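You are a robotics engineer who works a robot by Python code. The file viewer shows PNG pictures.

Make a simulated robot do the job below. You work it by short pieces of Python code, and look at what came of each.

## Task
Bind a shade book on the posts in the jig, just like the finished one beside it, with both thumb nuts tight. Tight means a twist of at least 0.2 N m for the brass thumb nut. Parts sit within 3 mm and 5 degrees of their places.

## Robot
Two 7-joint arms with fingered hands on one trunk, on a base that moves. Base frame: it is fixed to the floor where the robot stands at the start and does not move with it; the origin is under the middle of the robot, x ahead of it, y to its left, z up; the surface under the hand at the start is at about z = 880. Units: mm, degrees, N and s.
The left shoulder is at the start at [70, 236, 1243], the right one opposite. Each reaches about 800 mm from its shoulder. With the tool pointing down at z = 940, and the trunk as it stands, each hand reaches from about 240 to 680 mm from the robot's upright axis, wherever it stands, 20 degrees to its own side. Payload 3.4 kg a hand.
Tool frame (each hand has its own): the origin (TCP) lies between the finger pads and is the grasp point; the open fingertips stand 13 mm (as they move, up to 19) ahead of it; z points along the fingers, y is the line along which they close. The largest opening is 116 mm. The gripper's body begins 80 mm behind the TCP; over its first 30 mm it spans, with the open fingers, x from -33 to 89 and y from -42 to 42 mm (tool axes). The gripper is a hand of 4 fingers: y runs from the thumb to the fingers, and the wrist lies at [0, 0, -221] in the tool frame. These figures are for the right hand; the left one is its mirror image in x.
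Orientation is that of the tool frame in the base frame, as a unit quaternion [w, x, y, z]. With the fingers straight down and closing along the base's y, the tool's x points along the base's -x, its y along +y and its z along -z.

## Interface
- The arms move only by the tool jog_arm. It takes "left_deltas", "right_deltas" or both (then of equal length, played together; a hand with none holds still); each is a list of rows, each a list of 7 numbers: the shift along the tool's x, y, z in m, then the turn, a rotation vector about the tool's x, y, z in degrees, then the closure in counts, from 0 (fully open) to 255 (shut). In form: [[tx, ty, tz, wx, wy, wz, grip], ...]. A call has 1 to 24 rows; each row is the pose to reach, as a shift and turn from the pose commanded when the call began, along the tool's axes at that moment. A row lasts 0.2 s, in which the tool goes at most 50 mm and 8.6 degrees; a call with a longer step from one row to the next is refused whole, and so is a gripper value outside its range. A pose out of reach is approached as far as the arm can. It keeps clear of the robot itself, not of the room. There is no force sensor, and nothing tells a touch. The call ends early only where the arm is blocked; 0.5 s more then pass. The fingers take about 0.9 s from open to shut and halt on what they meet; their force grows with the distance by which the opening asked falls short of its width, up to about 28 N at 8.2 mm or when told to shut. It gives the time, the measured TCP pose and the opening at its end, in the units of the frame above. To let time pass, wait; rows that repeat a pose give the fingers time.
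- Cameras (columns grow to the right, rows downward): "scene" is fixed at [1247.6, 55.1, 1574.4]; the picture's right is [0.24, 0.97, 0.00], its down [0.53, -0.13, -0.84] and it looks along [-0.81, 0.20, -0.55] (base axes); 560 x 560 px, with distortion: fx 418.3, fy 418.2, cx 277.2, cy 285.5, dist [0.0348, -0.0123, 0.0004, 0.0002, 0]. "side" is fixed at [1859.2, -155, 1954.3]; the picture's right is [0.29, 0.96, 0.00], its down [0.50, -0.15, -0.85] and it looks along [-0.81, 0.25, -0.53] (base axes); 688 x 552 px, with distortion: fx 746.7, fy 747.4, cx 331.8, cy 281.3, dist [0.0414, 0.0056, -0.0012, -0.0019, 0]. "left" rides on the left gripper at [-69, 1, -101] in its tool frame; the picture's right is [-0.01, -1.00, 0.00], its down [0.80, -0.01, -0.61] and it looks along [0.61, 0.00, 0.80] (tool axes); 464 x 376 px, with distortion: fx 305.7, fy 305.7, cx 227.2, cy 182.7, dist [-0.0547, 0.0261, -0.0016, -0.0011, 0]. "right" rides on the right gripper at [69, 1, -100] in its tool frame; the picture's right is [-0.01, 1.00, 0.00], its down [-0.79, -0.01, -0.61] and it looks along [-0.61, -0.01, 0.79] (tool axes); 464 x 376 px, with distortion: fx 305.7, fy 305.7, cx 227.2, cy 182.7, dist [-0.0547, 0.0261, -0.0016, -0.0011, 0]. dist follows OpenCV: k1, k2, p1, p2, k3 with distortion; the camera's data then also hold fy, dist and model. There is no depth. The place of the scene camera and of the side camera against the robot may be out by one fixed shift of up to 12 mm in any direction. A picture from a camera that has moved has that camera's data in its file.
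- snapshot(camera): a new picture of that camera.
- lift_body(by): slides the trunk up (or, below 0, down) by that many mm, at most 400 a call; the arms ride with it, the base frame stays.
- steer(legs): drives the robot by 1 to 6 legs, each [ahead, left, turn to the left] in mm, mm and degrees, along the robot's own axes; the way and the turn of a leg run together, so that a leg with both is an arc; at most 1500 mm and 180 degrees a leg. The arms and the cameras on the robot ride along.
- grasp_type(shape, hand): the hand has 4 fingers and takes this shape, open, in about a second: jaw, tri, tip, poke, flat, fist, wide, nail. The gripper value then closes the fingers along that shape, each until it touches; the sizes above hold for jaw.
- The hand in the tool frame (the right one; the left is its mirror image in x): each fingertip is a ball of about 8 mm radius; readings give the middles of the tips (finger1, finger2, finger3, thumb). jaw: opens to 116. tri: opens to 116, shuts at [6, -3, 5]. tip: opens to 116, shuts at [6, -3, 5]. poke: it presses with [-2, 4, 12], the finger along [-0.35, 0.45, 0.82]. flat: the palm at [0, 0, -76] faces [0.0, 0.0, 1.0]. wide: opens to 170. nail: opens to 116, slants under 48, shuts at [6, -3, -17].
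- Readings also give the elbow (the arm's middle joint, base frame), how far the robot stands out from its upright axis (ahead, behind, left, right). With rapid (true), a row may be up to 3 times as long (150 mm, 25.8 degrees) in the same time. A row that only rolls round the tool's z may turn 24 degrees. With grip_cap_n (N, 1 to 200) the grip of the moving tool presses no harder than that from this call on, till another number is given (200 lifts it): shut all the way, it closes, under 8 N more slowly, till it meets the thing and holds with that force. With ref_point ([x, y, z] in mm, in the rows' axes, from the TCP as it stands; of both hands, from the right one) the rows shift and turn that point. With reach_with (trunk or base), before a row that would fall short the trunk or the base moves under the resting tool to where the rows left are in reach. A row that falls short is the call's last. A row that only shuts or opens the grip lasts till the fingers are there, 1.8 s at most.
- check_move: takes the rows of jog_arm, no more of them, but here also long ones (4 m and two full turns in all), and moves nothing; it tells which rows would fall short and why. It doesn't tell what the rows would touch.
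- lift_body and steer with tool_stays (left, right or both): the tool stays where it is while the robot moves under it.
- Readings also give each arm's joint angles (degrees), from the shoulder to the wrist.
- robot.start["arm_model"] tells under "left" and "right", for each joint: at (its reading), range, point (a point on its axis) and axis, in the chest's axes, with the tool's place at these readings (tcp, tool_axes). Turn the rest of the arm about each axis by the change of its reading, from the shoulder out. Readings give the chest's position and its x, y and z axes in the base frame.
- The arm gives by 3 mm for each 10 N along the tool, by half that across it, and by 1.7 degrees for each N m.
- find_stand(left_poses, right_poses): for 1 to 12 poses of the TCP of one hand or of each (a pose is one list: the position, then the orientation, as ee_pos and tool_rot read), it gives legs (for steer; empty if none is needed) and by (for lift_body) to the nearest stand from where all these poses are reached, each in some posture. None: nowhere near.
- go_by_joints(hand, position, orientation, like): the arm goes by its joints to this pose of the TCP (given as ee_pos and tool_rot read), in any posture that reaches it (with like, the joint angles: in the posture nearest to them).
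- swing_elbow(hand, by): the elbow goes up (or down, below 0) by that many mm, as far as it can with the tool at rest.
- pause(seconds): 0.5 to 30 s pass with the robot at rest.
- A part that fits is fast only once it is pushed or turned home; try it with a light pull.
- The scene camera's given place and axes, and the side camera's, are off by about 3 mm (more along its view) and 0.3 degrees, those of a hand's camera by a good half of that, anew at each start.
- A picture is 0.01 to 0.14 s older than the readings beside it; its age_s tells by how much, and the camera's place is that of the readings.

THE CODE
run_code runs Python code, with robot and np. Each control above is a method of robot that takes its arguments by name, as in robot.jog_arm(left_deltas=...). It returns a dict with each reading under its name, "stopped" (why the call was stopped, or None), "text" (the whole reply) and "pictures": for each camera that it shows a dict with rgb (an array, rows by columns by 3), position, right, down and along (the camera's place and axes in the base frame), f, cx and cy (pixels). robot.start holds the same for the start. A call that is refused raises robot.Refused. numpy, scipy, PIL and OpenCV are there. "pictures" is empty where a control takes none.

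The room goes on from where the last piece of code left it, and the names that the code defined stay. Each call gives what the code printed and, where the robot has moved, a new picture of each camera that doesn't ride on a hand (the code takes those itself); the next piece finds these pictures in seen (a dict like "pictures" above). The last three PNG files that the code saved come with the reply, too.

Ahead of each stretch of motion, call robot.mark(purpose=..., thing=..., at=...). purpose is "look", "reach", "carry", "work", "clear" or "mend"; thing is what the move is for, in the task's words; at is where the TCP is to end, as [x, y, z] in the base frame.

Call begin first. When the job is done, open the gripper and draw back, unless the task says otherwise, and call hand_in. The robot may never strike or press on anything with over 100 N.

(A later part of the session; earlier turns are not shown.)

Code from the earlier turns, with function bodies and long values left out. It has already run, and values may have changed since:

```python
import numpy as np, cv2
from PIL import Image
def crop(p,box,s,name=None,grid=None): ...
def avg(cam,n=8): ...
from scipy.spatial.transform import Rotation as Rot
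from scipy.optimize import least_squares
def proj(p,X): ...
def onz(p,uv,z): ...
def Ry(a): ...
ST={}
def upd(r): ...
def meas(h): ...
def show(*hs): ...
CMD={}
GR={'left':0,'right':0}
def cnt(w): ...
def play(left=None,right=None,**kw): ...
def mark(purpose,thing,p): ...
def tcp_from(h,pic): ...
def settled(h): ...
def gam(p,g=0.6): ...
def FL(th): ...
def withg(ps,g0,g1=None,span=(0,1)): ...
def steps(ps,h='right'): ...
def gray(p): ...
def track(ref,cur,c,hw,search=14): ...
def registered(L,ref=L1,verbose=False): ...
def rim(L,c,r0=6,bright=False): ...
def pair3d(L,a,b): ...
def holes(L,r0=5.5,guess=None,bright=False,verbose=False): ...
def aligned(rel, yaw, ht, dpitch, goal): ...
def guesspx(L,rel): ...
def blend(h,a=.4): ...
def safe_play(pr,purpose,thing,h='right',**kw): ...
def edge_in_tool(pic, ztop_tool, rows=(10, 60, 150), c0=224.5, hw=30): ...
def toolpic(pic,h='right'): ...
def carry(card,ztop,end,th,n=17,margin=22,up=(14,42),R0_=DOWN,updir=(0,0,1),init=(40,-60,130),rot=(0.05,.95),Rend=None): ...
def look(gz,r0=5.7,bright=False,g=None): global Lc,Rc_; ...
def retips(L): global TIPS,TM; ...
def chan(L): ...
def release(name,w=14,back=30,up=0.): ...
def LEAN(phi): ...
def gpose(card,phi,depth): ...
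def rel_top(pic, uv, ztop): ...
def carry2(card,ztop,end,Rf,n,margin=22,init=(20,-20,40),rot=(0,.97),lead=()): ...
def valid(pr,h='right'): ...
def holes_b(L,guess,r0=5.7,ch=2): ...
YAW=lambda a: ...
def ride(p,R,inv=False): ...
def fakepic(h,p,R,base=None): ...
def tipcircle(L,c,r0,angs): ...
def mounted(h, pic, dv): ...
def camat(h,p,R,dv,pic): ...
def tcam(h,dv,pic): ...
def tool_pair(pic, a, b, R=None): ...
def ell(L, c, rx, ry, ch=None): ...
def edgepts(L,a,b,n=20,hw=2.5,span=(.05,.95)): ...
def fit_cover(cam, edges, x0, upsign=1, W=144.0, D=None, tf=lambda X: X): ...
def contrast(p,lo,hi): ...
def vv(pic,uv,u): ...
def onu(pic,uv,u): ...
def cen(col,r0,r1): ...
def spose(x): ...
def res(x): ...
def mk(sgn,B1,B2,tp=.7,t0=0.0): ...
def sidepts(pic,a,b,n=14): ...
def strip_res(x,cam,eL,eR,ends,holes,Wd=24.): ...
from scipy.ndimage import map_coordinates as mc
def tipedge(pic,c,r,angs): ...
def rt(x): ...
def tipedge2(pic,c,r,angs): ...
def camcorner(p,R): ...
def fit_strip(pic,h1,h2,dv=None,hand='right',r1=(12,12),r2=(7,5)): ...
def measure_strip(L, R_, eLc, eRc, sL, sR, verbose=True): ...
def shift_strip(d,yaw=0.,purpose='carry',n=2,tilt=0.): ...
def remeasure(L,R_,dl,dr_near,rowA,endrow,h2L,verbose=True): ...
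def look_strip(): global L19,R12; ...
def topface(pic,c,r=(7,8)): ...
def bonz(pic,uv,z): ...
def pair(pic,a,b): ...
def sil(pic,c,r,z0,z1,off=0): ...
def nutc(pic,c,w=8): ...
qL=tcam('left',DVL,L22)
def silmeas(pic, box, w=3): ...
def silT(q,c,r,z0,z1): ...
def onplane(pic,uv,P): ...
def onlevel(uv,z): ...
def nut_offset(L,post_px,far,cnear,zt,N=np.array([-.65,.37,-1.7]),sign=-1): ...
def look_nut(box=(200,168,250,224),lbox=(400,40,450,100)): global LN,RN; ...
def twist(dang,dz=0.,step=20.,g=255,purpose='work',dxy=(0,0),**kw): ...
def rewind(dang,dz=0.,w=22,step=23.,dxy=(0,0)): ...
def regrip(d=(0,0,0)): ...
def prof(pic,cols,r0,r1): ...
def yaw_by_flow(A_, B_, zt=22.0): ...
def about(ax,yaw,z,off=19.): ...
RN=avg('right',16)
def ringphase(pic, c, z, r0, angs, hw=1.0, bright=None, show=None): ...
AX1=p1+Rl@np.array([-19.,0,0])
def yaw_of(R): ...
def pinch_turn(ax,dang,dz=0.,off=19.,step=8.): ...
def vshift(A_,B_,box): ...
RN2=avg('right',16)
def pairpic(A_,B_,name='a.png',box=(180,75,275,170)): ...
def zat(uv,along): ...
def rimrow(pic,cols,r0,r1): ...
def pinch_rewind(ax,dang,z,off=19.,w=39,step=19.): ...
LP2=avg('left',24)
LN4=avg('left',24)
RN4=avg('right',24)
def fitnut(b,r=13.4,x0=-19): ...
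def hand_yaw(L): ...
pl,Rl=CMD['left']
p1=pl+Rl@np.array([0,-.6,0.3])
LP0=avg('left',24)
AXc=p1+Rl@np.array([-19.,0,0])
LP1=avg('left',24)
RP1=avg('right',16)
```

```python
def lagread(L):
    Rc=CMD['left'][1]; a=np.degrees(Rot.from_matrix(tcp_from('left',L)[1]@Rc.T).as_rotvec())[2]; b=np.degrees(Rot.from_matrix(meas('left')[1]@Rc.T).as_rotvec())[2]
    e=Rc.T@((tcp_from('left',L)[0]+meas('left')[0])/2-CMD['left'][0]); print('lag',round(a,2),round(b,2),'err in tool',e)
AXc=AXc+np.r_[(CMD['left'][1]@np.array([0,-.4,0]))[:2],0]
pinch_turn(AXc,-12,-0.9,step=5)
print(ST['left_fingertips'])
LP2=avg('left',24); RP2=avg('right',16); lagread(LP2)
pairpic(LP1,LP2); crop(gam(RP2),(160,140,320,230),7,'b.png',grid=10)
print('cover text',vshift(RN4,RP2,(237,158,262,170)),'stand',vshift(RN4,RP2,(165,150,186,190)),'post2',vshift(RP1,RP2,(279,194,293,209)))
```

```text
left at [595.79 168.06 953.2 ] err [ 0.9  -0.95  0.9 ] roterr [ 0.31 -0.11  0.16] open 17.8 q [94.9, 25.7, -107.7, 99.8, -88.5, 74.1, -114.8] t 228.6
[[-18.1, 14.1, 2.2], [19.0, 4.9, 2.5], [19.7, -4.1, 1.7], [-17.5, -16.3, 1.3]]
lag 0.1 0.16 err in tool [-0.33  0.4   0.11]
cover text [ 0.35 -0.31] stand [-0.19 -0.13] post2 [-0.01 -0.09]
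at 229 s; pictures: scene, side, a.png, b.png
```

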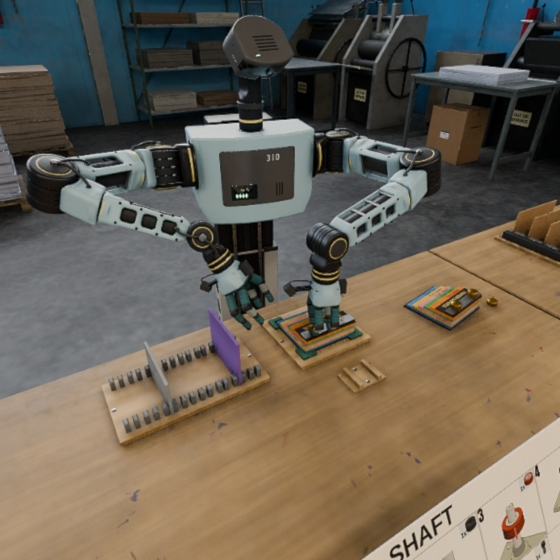

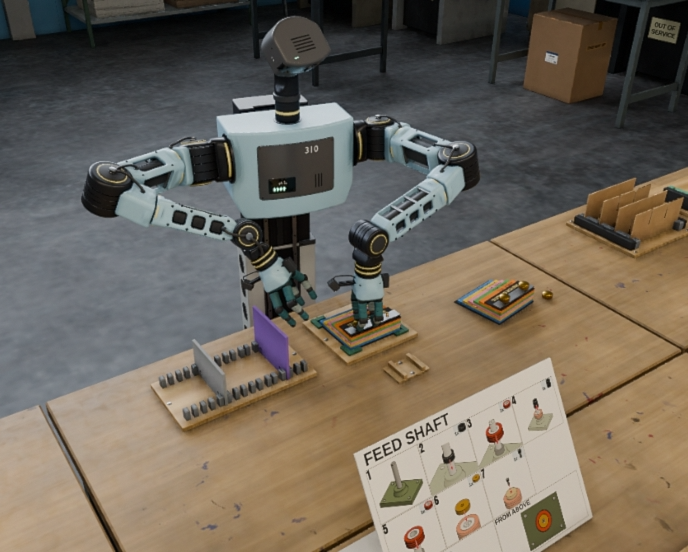

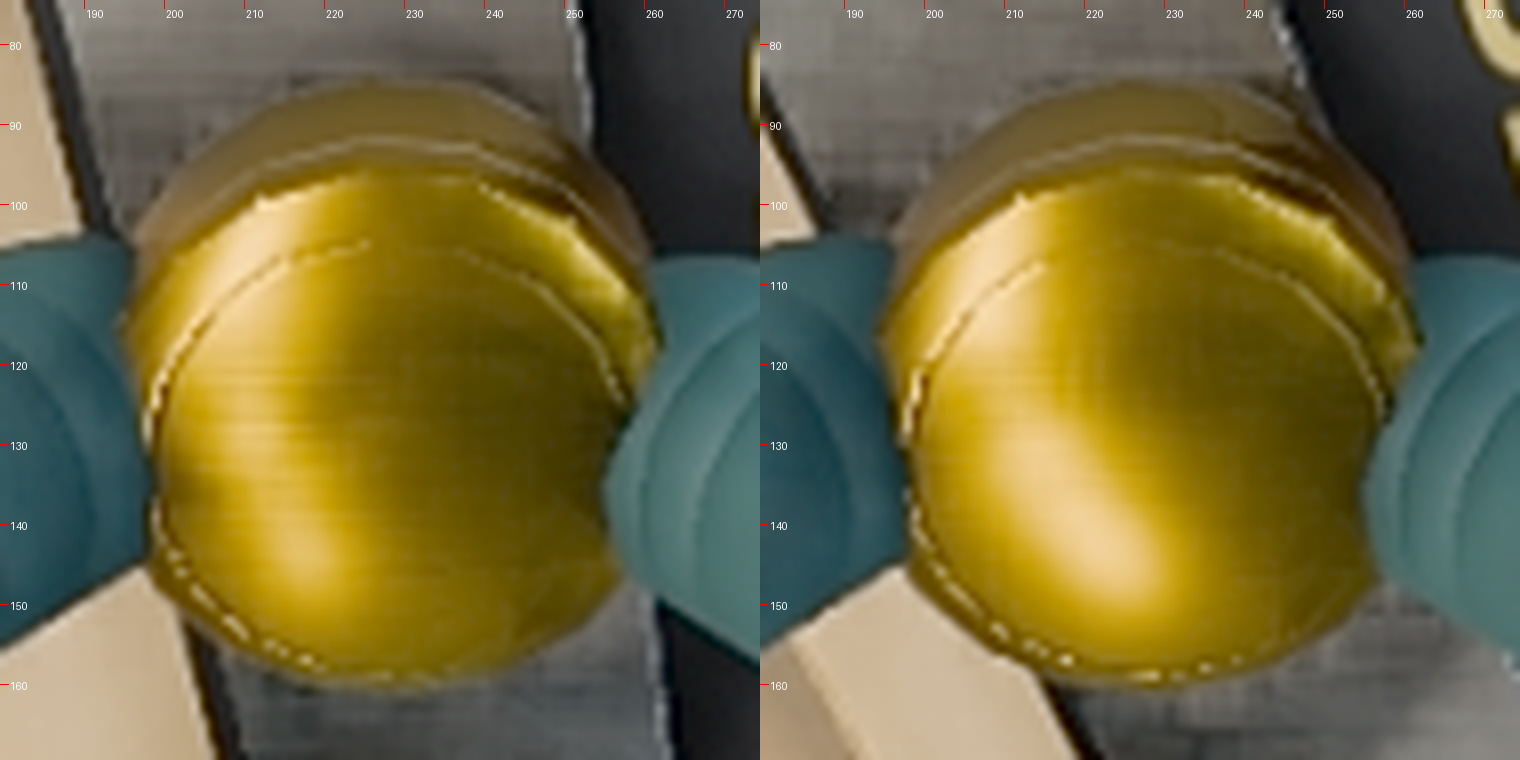

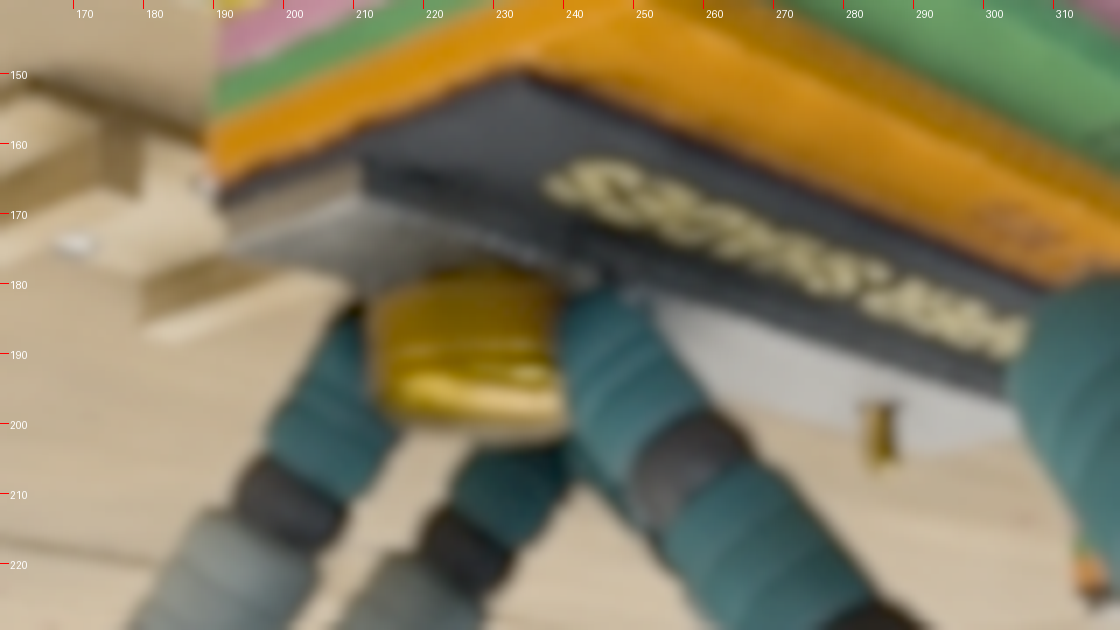

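```python
pinch_turn(AXc,-40,-0.1,step=6)
print(ST['left_fingertips'])
LP3=avg('left',24); RP3=avg('right',16); lagread(LP3)
pairpic(LP2,LP3); crop(gam(RP3),(160,140,320,230),7,'b.png',grid=10)
print('cover text',vshift(RN4,RP3,(237,158,262,170)),'stand',vshift(RN4,RP3,(165,150,186,190)),'post2',vshift(RP1,RP3,(279,194,293,209)))
```

```text
left at [605.08 160.12 952.  ] err [ 0.54 -0.2  -0.2 ] roterr [ 0.14 -0.22  0.23] open 17.6 q [93.6, 24.2, -106.3, 96.6, -88.8, 74.8, -156.1] t 230.6
[[-19.3, 12.8, 3.1], [19.1, 3.4, 2.2], [18.5, -2.7, 1.9], [-17.5, -16.3, 1.3]]
lag 0.37 0.23 err in tool [ 0.6  -0.23  0.77]
cover text [ 1.51 -0.  ] stand [-0.03  0.02] post2 [1.   0.28]
at 231 s; pictures: scene, side, a.png, b.png
```

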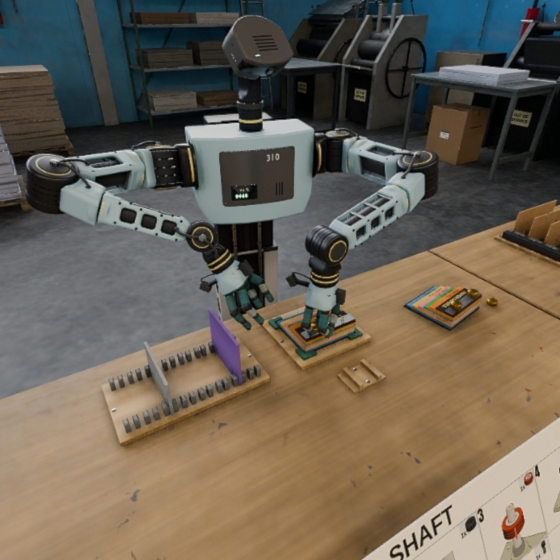

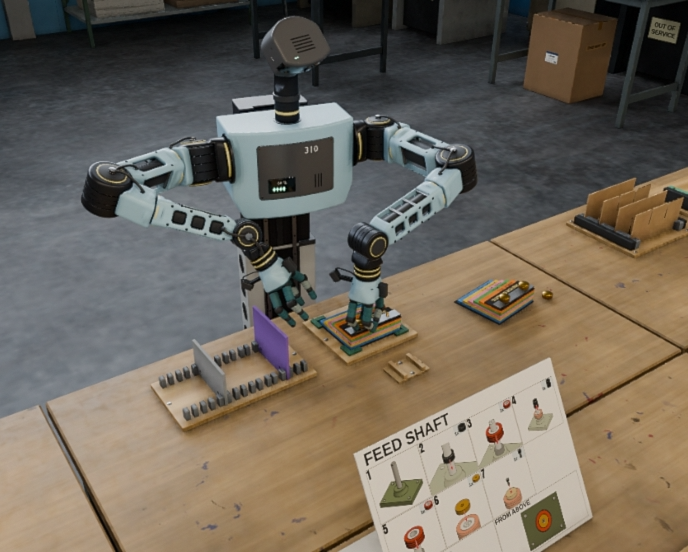

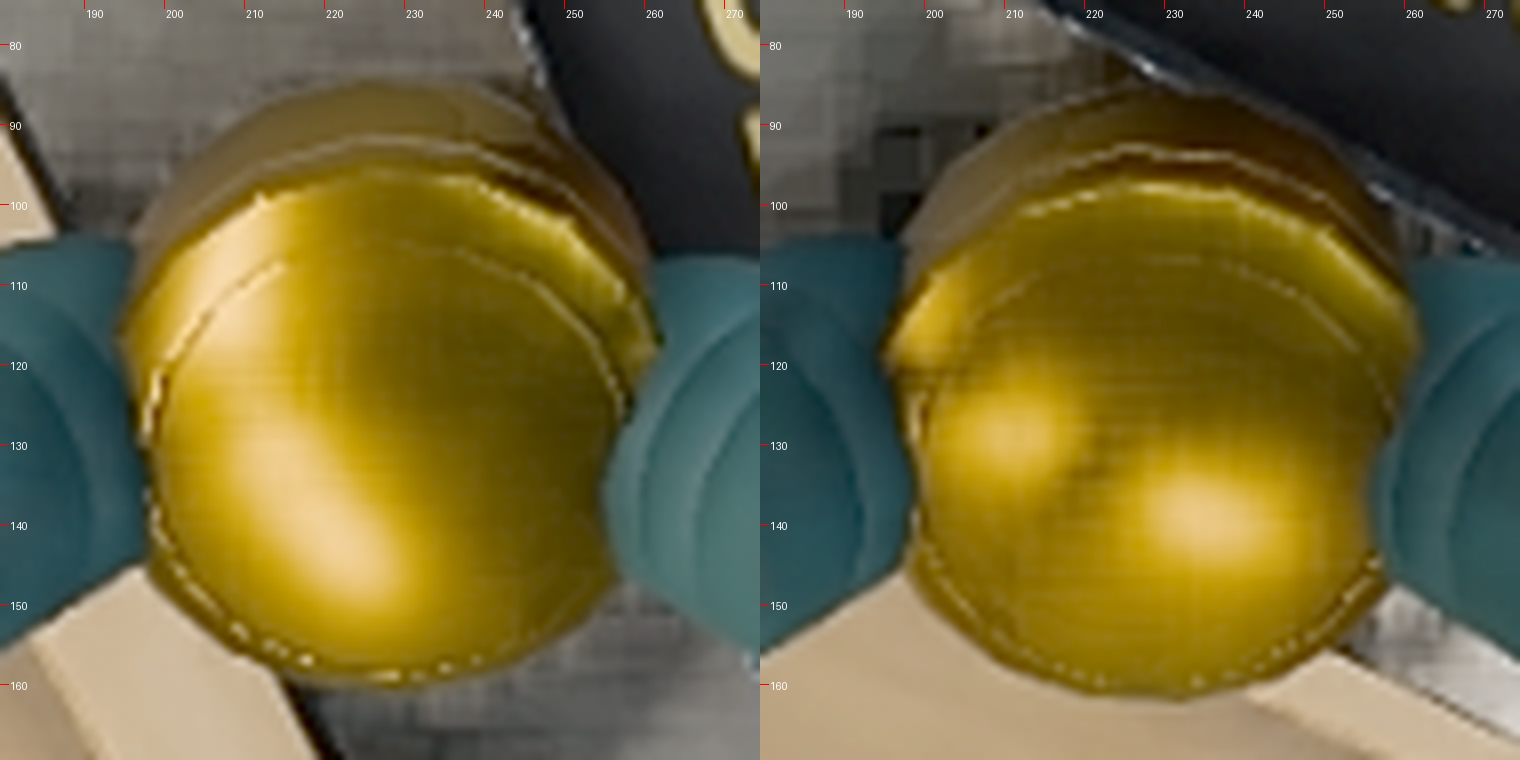

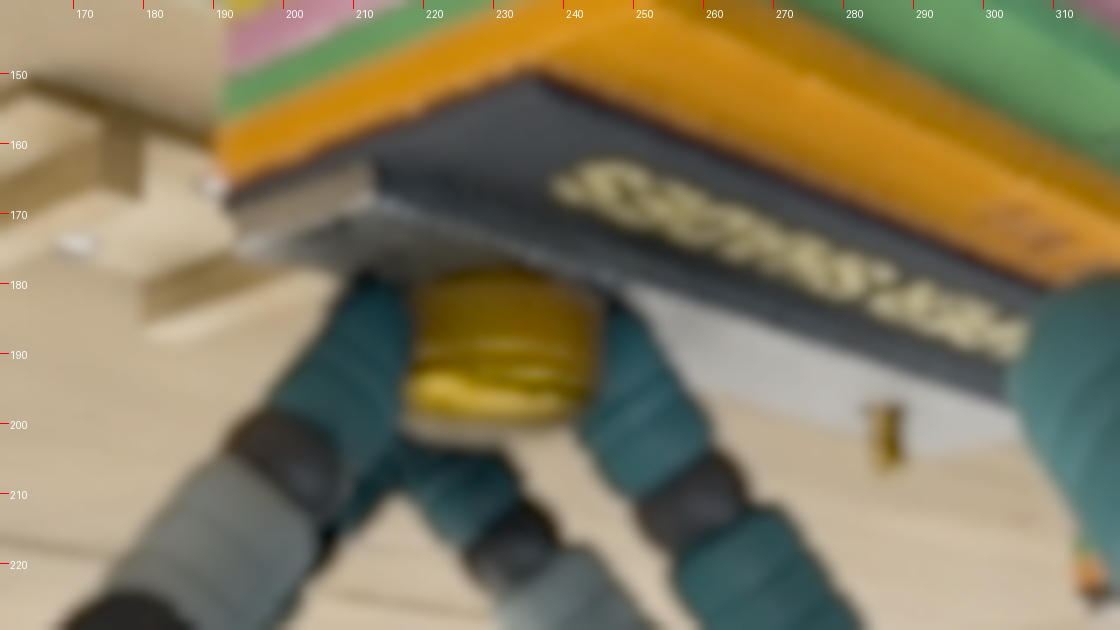

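```python
LP3=avg('left',40)
pl,Rl=CMD['left']
mark('work','brass thumb nut',pl); play(left=[(pl,Rl,cnt(39))])
LO=avg('left',40); lagread(LO)
crop(gam(LP3),(0,0,464,376),2,'a.png',grid=20); crop(gam(LO),(0,0,464,376),2,'b.png',grid=20)
```

```text
left at [604.93 161.   952.5 ] err [0.39 0.69 0.3 ] roterr [ 0.24 -0.09  0.13] open 38.2 q [93.8, 24.2, -106.2, 96.4, -88.4, 75.3, -156.5] t 232.2
lag 0.25 0.13 err in tool [ 1.1  -1.01 -0.49]
at 232 s; pictures: scene, side, a.png, b.png
```

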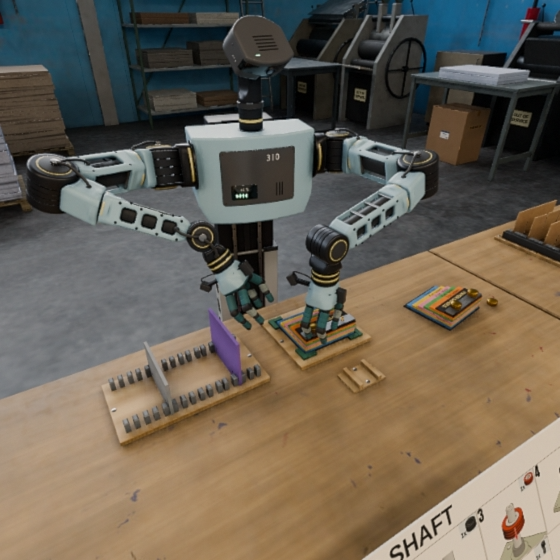

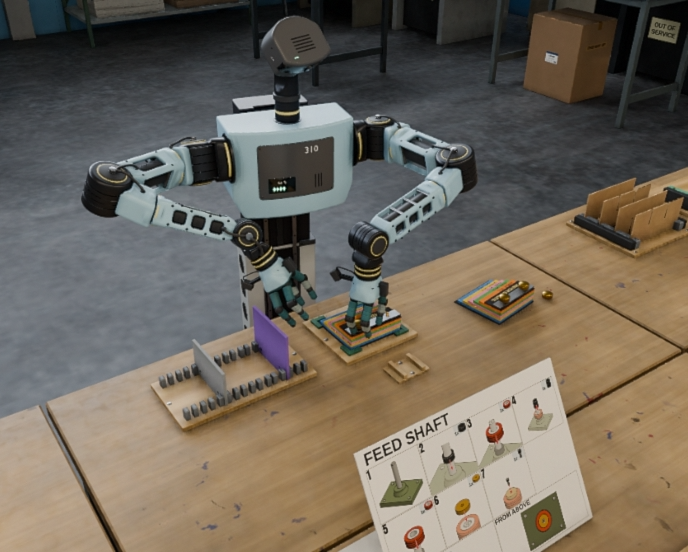

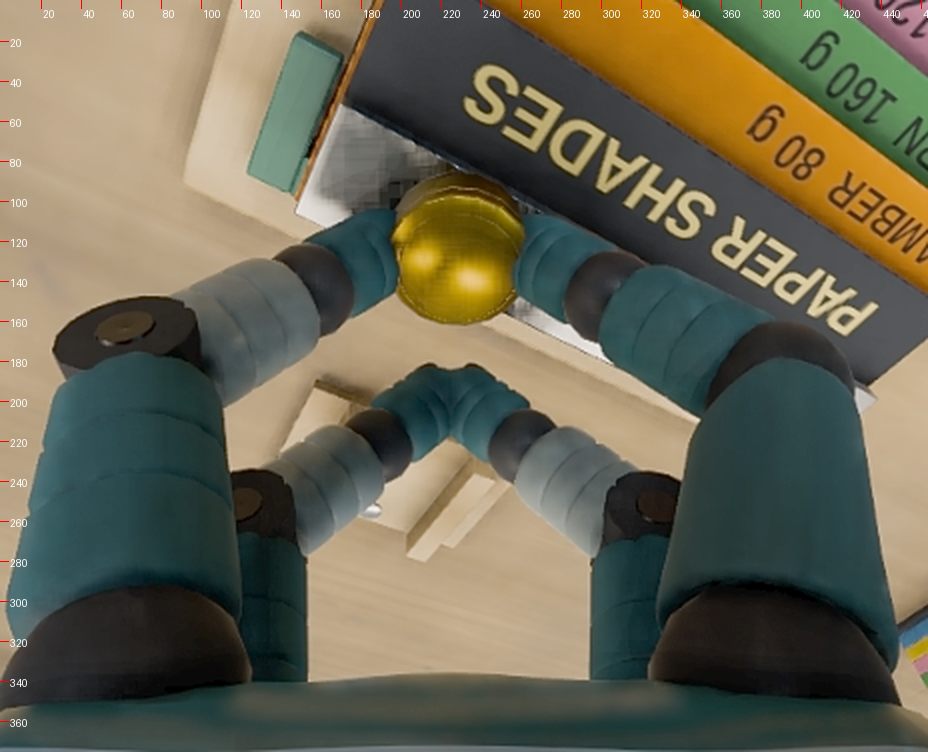

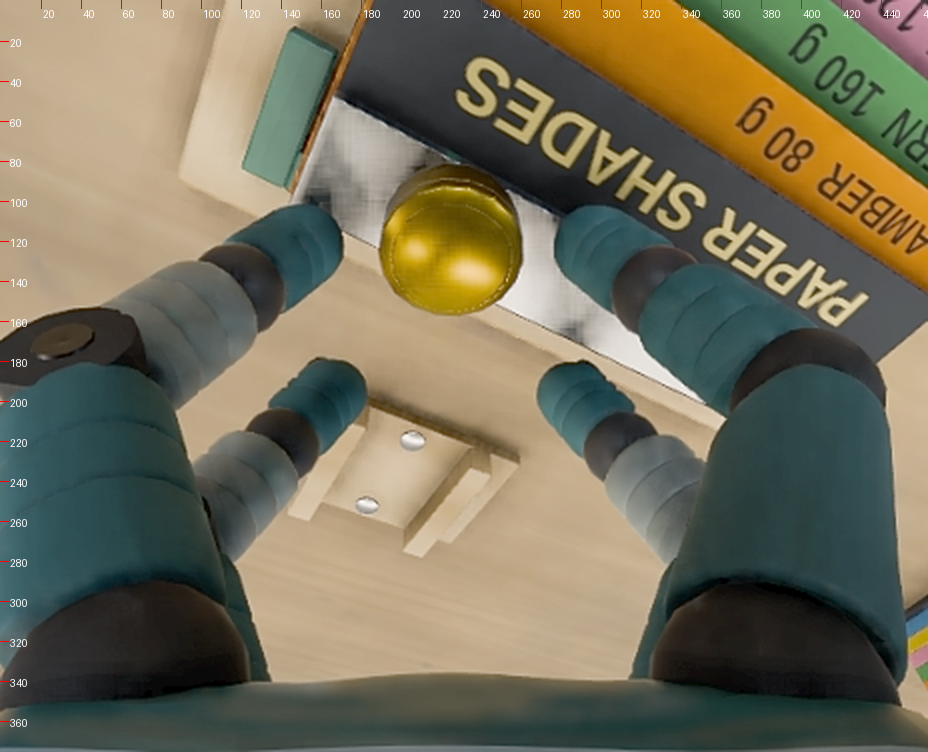

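```python
def rigid(A_,B_,feats):
    P=[];Q=[]
    for box,z,g0 in feats:
        a=cv2.cvtColor(A_['rgb'],cv2.COLOR_RGB2LAB).astype(np.float32); b=cv2.cvtColor(B_['rgb'],cv2.COLOR_RGB2LAB).astype(np.float32)
        a=a-cv2.GaussianBlur(a,(0,0),3); b=b-cv2.GaussianBlur(b,(0,0),3); a=cv2.GaussianBlur(a,(0,0),.7); b=cv2.GaussianBlur(b,(0,0),.7)
        Y,X=np.mgrid[box[1]:box[3],box[0]:box[2]]
        f=lambda d: np.concatenate([(a[Y,X,k]-d[2]*mc(b[...,k],[Y+d[1],X+d[0]],order=3)).ravel() for k in range(3)])
        d=least_squares(f,[g0[0],g0[1],1.],diff_step=1e-2).x; c=np.array([(box[0]+box[2]-1)/2,(box[1]+box[3]-1)/2])
        P.append(onz(qL,c,z)); Q.append(c+d[:2]); print(box,np.round(d,2),np.round(P[-1]))
    P=np.array(P);Q=np.array(Q)
    s=least_squares(lambda x:np.r_[(np.array(proj(qL,P@Rot.from_rotvec(np.radians(x[3:])).as_matrix().T+x[:3])).reshape(-1,2)-Q).ravel(),x[3:5]*.5],np.full(6,.01))
    print('world in tool: shift',s.x[:3],'turn',s.x[3:],'res',np.round(s.fun,2)); return s.x
_=rigid(LP3,LO,[((142,10,158,26),55,(-3,-2)),((118,76,134,92),55,(-3,-2)),((86,82,102,98),64,(-3,-2)),((198,268,218,285),62,(-1.5,-2)),((216,262,234,278),68,(-1.5,-2))])
```

```text
(142, 10, 158, 26) [-2.98 -2.29  0.91] [-48.  35.  55.]
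(118, 76, 134, 92) [-2.42 -2.51  0.9 ] [-17.  52.  55.]
(86, 82, 102, 98) [-2.48 -2.33  0.97] [-10.  74.  64.]
(198, 268, 218, 285) [-1.66 -2.4   1.02] [158.  15.  62.]
(216, 262, 234, 278) [-1.53 -2.3   1.  ] [156.   0.  68.]
world in tool: shift [-0.68  1.4   1.5 ] turn [-0.13 -0.15 -0.02] res [-0.02 -0.14 -0.1   0.1   0.18  0.06  0.05  0.04 -0.13 -0.04 -0.07 -0.07]
at 232 s; pictures: none, as the robot has not moved
```

```python
def pinch_rewind(ax,dang,z,off=19.,w=39,step=19.):
    pl,Rl=CMD['left']; y0=yaw_of(Rl)
    n=int(np.ceil(abs(dang)/step)); ww=np.ones(n+1); ww[0]=.55; ww[-1]=.45; t=np.cumsum(ww)/ww.sum(); g=int(round(cnt(w)))
    pe,Re_=about(ax,y0+dang,z,off); dz=z-pl[2]
    mark('work','brass thumb nut',pe)
    rows=([[0.,0.,0.,0.,0.,0.,g]] if GR['left']>g+5 else [])+[[float(x) for x in Rl.T@(about(ax,y0+dang*s,pl[2]+dz*min(1,2*s),off)[0]-pl)/1000]+[0.,0.,float(-dang*s),g] for s in t]
    r=upd(robot.jog_arm(left_deltas=rows,rapid=True))
    CMD['left']=(pe,Re_); GR['left']=g
    p,R=meas('left'); print(r['stopped'],'at',p,'err',p-pe,'open',ST['left_opening'],'q',ST['left_joint angles'],'t',ST['t'])
print(AX1,AXc)
AXd=(AX1+AXc)/2
pinch_rewind(AXd,195,953.6)
LN5=avg('left',24); RN5=avg('right',24); lagread(LN5)
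crop(gam(LN5),(150,70,310,220),7,'a.png',grid=10)
a=crop(gam(RN2,.5),(195,160,265,210),13,None,grid=10); b=crop(gam(RN5,.5),(195,160,265,210),13,None,grid=10)
im=Image.new('RGB',(910,1300)); im.paste(a,(0,0)); im.paste(b,(0,650)); im.save('b.png')
print('nut',vshift(RN2,RN5,(216,184,241,204)),'cover text',vshift(RN2,RN5,(237,158,256,170)))
```

```text
[588.76 151.34 956.1 ] [587.77 151.39 953.5 ]
None at [575.42 137.15 954.2 ] err [ 1.05 -1.26  0.6 ] open 38.5 q [93.8, 19.9, -106.9, 98.1, -88.7, 73.8, 44.5] t 235.2
lag 0.32 0.1 err in tool [ 0.33 -1.47  0.21]
nut [ 0.38 -1.36] cover text [-0.32  0.04]
at 235 s; pictures: scene, side, a.png, b.png
```

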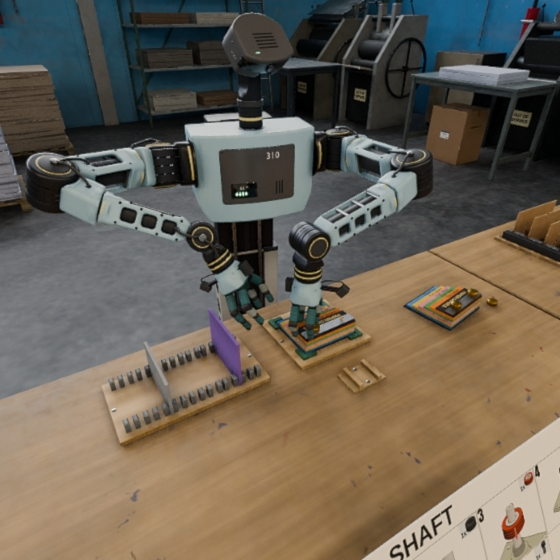

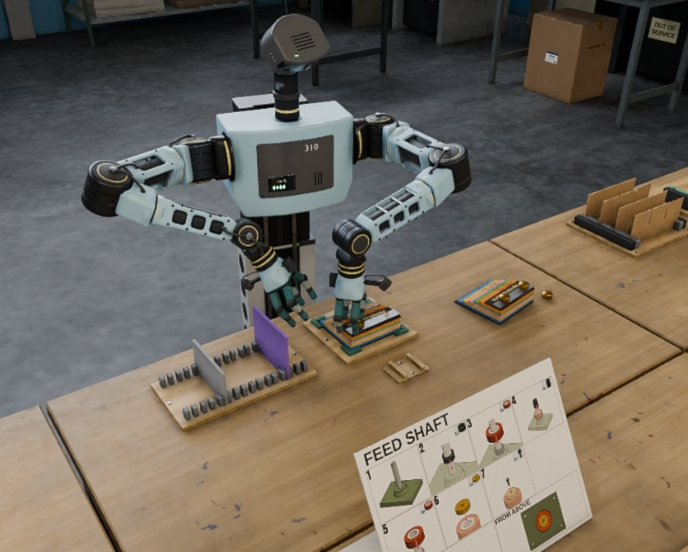

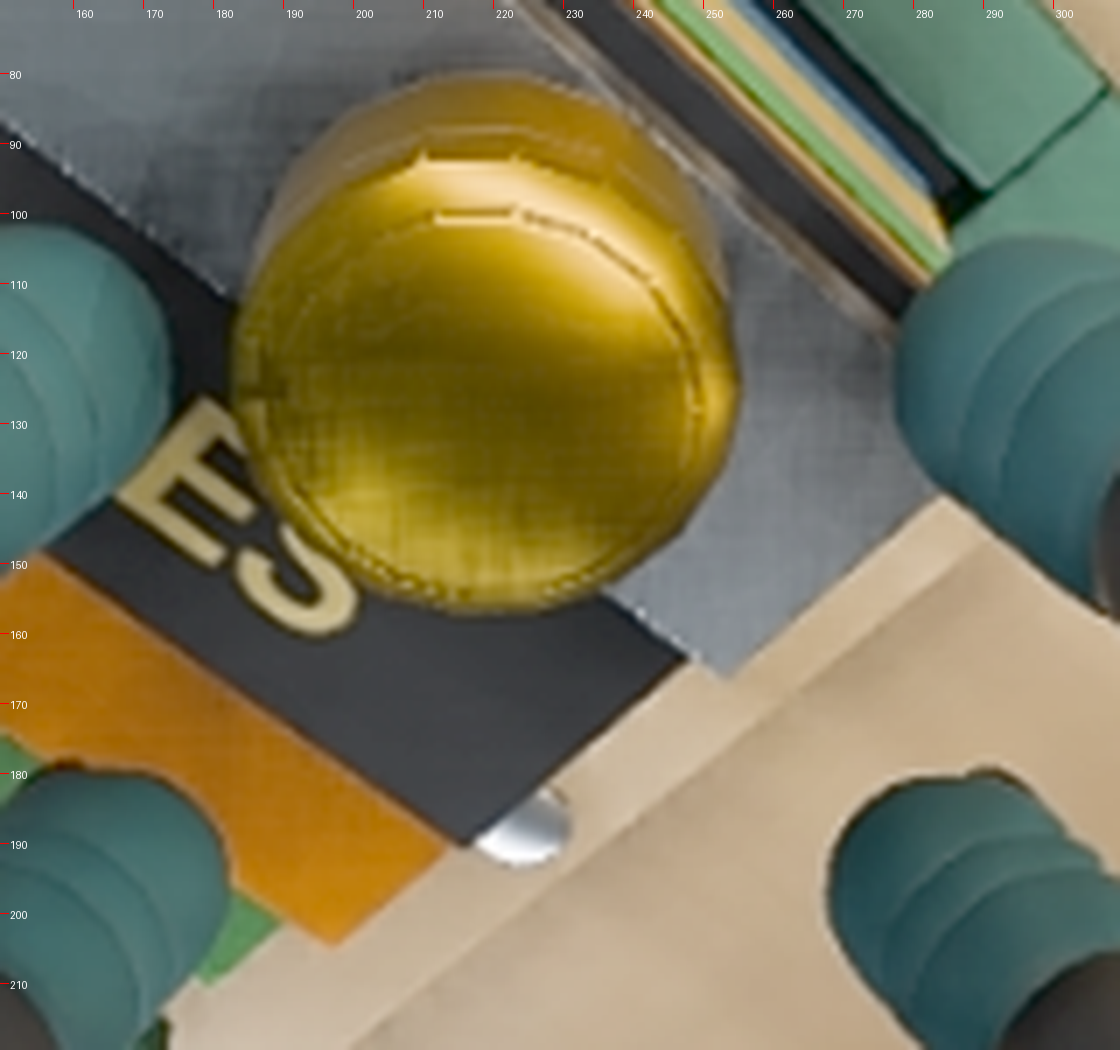

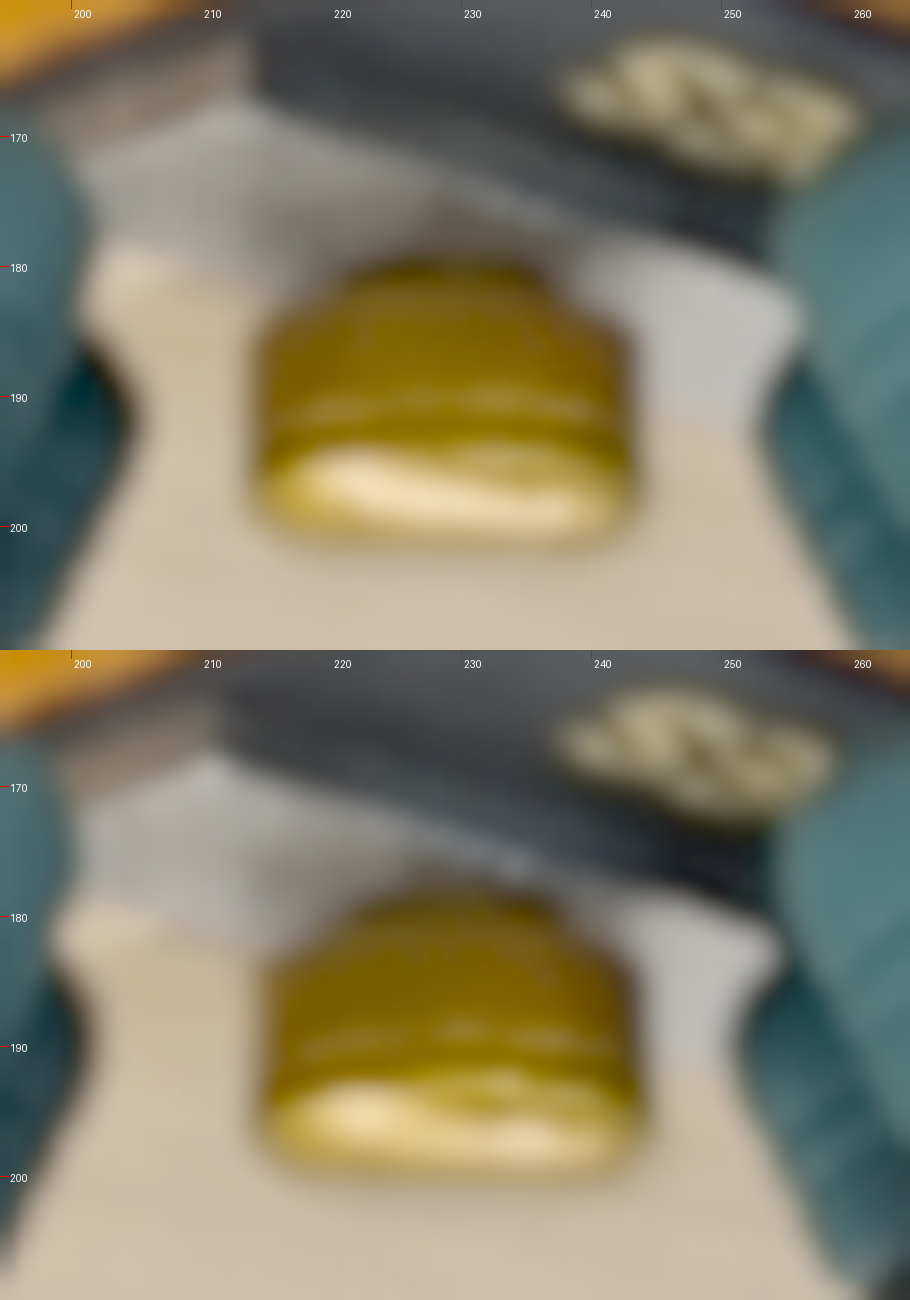

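```python
print(fitnut([182.3,255.3,79.7,157.3]))
pl,Rl=CMD['left']; p1=pl+Rl@np.array([0,1.9,0.4])
mark('work','brass thumb nut',p1); play(left=[(p1,Rl,cnt(31)),(p1,Rl,255),(p1,Rl,255),(p1,Rl,255)],grip_cap_n=200)
LP0=avg('left',24); print(ST['left_fingertips']); lagread(LP0)
AXe=AXd+np.r_[(p1-pl)[:2],0]*.5
pinch_turn(AXe,-56,-0.8,step=7)
print(ST['left_fingertips'])
LP1=avg('left',24); RP1=avg('right',16); lagread(LP1)
pairpic(LP0,LP1); crop(gam(RP1),(160,140,320,230),7,'b.png',grid=10)
print('cover text',vshift(RN5,RP1,(237,158,256,170)))
```

```text
[-20.22   2.45  -1.83  13.98]
left at [574.09 138.28 953.8 ] err [ 1.02 -1.52  0.6 ] roterr [-0.11 -0.03 -0.06] open 14.9 q [93.9, 20.4, -107.0, 98.9, -88.9, 73.8, 44.7] t 236.9
[[-19.3, 21.8, 4.9], [19.4, 6.5, 4.9], [18.9, -7.2, 5.3], [-18.2, -21.4, 4.7]]
lag 0.09 -0.06 err in tool [ 0.23 -1.21 -0.36]
STOPPED t: 238.7
left_ee_pos: [499.9, 302.2, 958.1]
left_tool_rot: [-0.002, -0.23, 0.973, -0.004]
left_opening: 11.4
left_shape: tri
left_fingertips: [[-18.9, -4.4, -6.0], [19.3, -3.7, -2.3], [19.9, -7.0, 4.0], [-18.2, -8.3, 0.5]]
left_joint angles: [94.0, 22.4, -106.2, 101.9, -89.2, 74.3, 12.4]
left_elbow: [396.9, 584.6, 1259.9]
right_ee_pos: [458.9, 195.0, 977.5]
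right_tool_rot: [0.258, -0.491, 0.817, 0.155]
right_opening: 72.0
right_shape: jaw
right_fingertips: [[19.3, 43.0, 4.9], [-19.5, 44.0, 4.7], [-19.0, -43.1, 4.7], [17.9, -43.9, 4.4]]
right_joint angles: [107.3, 56.8, -128.5, 139.0, 56.2, -36.6, -53.7]
right_elbow: [340.3, -188.4, 1283.2]
left joints allow a turn about the tool's z of: [180.0, -160.0]
trunk travel left (down, up): [-756.0, 184.0]
robot x, y, heading: [83.7, 251.5, 3.2]
stands out: [511.0, 263.0, 376.0, 526.0]
chest position: [84.7, 249.1, 1250.1]
chest axes: [[0.9986, 0.0536, -0.002], [-0.0536, 0.9986, 0.0017], [0.0021, -0.0016, 1.0]]
stopped in row 7 (left hand): the arm was blocked; the commanded pose is now the measured one
left at [566.16 143.83 958.1 ] err [ -2.94 -12.51   5.7 ] roterr [-0.39  0.34 22.7 ] open 11.4 q [94.0, 22.4, -106.2, 101.9, -89.2, 74.3, 12.4] t 238.7
[[-18.9, -4.4, -6.0], [19.3, -3.7, -2.3], [19.9, -7.0, 4.0], [-18.2, -8.3, 0.5]]
lag 22.83 22.7 err in tool [  0.83 -12.3   -5.07]
cover text [-12.69  -7.91]
at 239 s; pictures: scene, side, a.png, b.png
```

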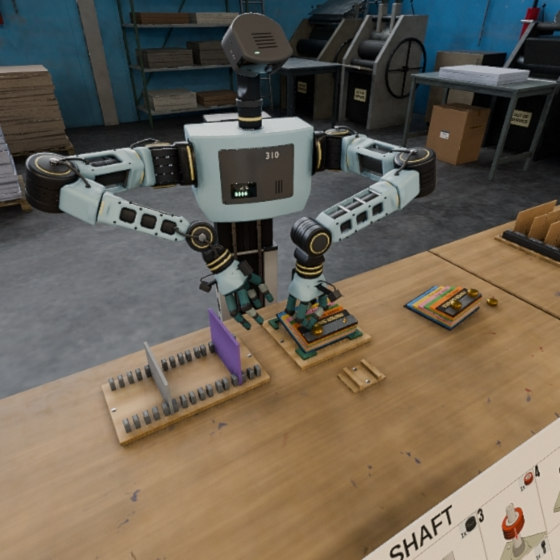

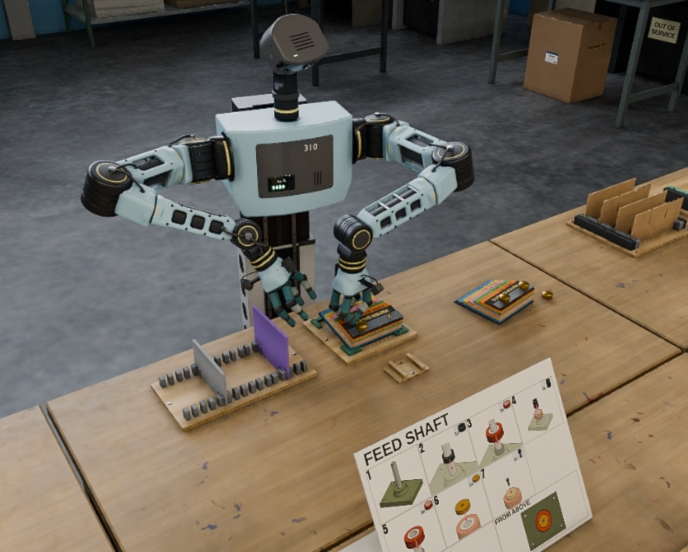

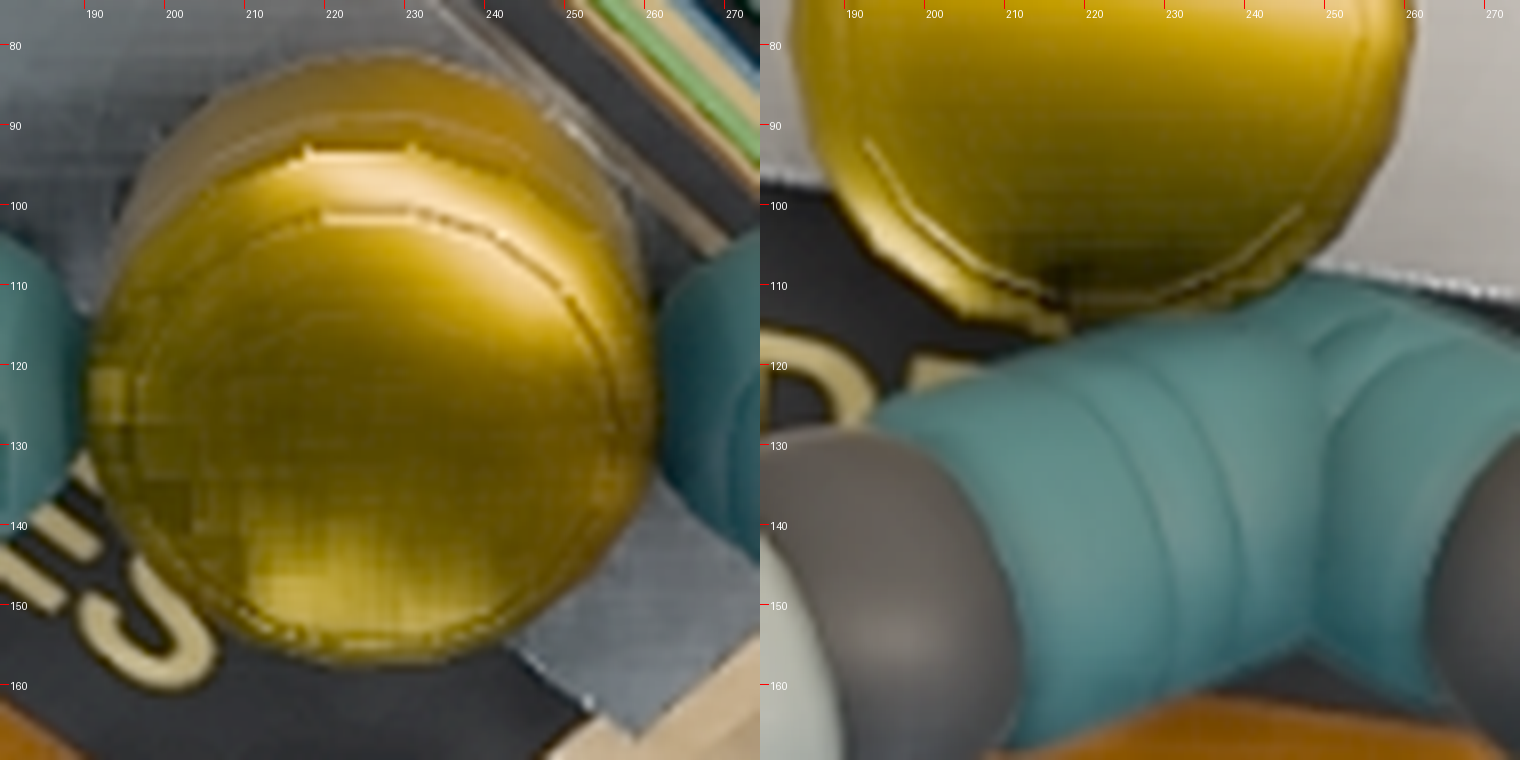

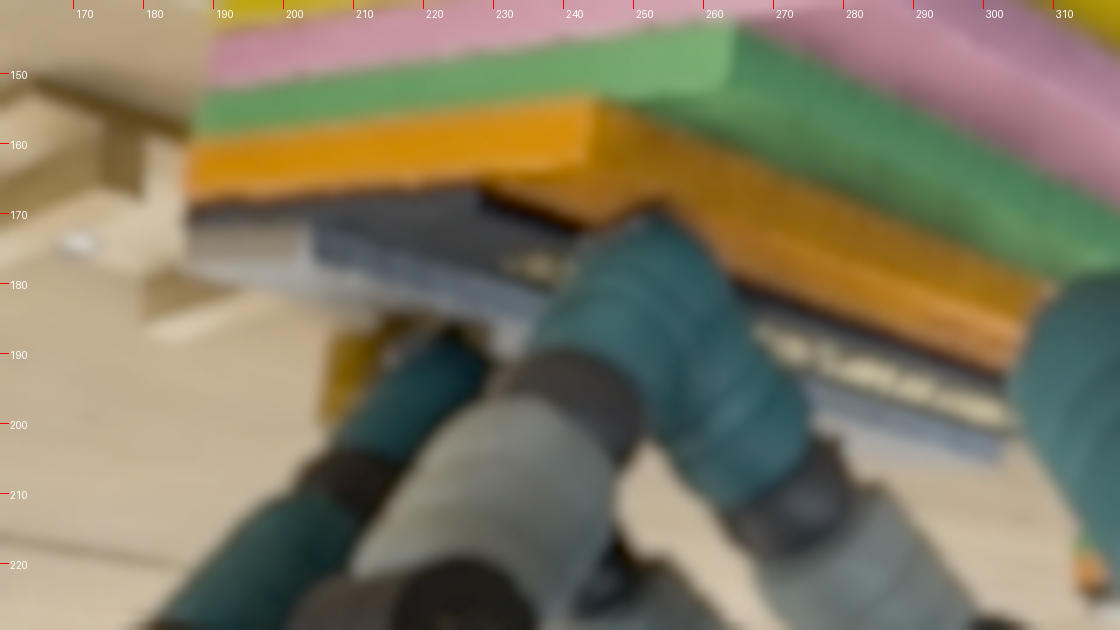

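```python
LX=avg('left',12); RX=avg('right',12); SX=avg('scene',12); DX=avg('side',12)
crop(gam(LX),(0,0,464,376),2,'a.png',grid=20); crop(gam(RX),(100,0,464,250),3,'b.png',grid=20)
a=crop(gam(SX),(250,280,390,380),6,None,grid=10); b=crop(gam(DX),(295,275,435,375),6,None,grid=10)
im=Image.new('RGB',(1680,600)); im.paste(a,(0,0)); im.paste(b,(840,0)); im.save('c.png')
print(settled('left'),meas('left'))
```

```text
(array([563.72, 144.98, 957.09]), array([[-0.99, -0.17, -0.01],
       [-0.17,  0.99, -0.01],
       [ 0.01, -0.01, -1.  ]])) (array([566.16, 143.83, 958.1 ]), array([[-0.99, -0.17, -0.  ],
       [-0.17,  0.99, -0.01],
       [ 0.01, -0.01, -1.  ]]))
at 239 s; pictures: a.png, b.png, c.png
```

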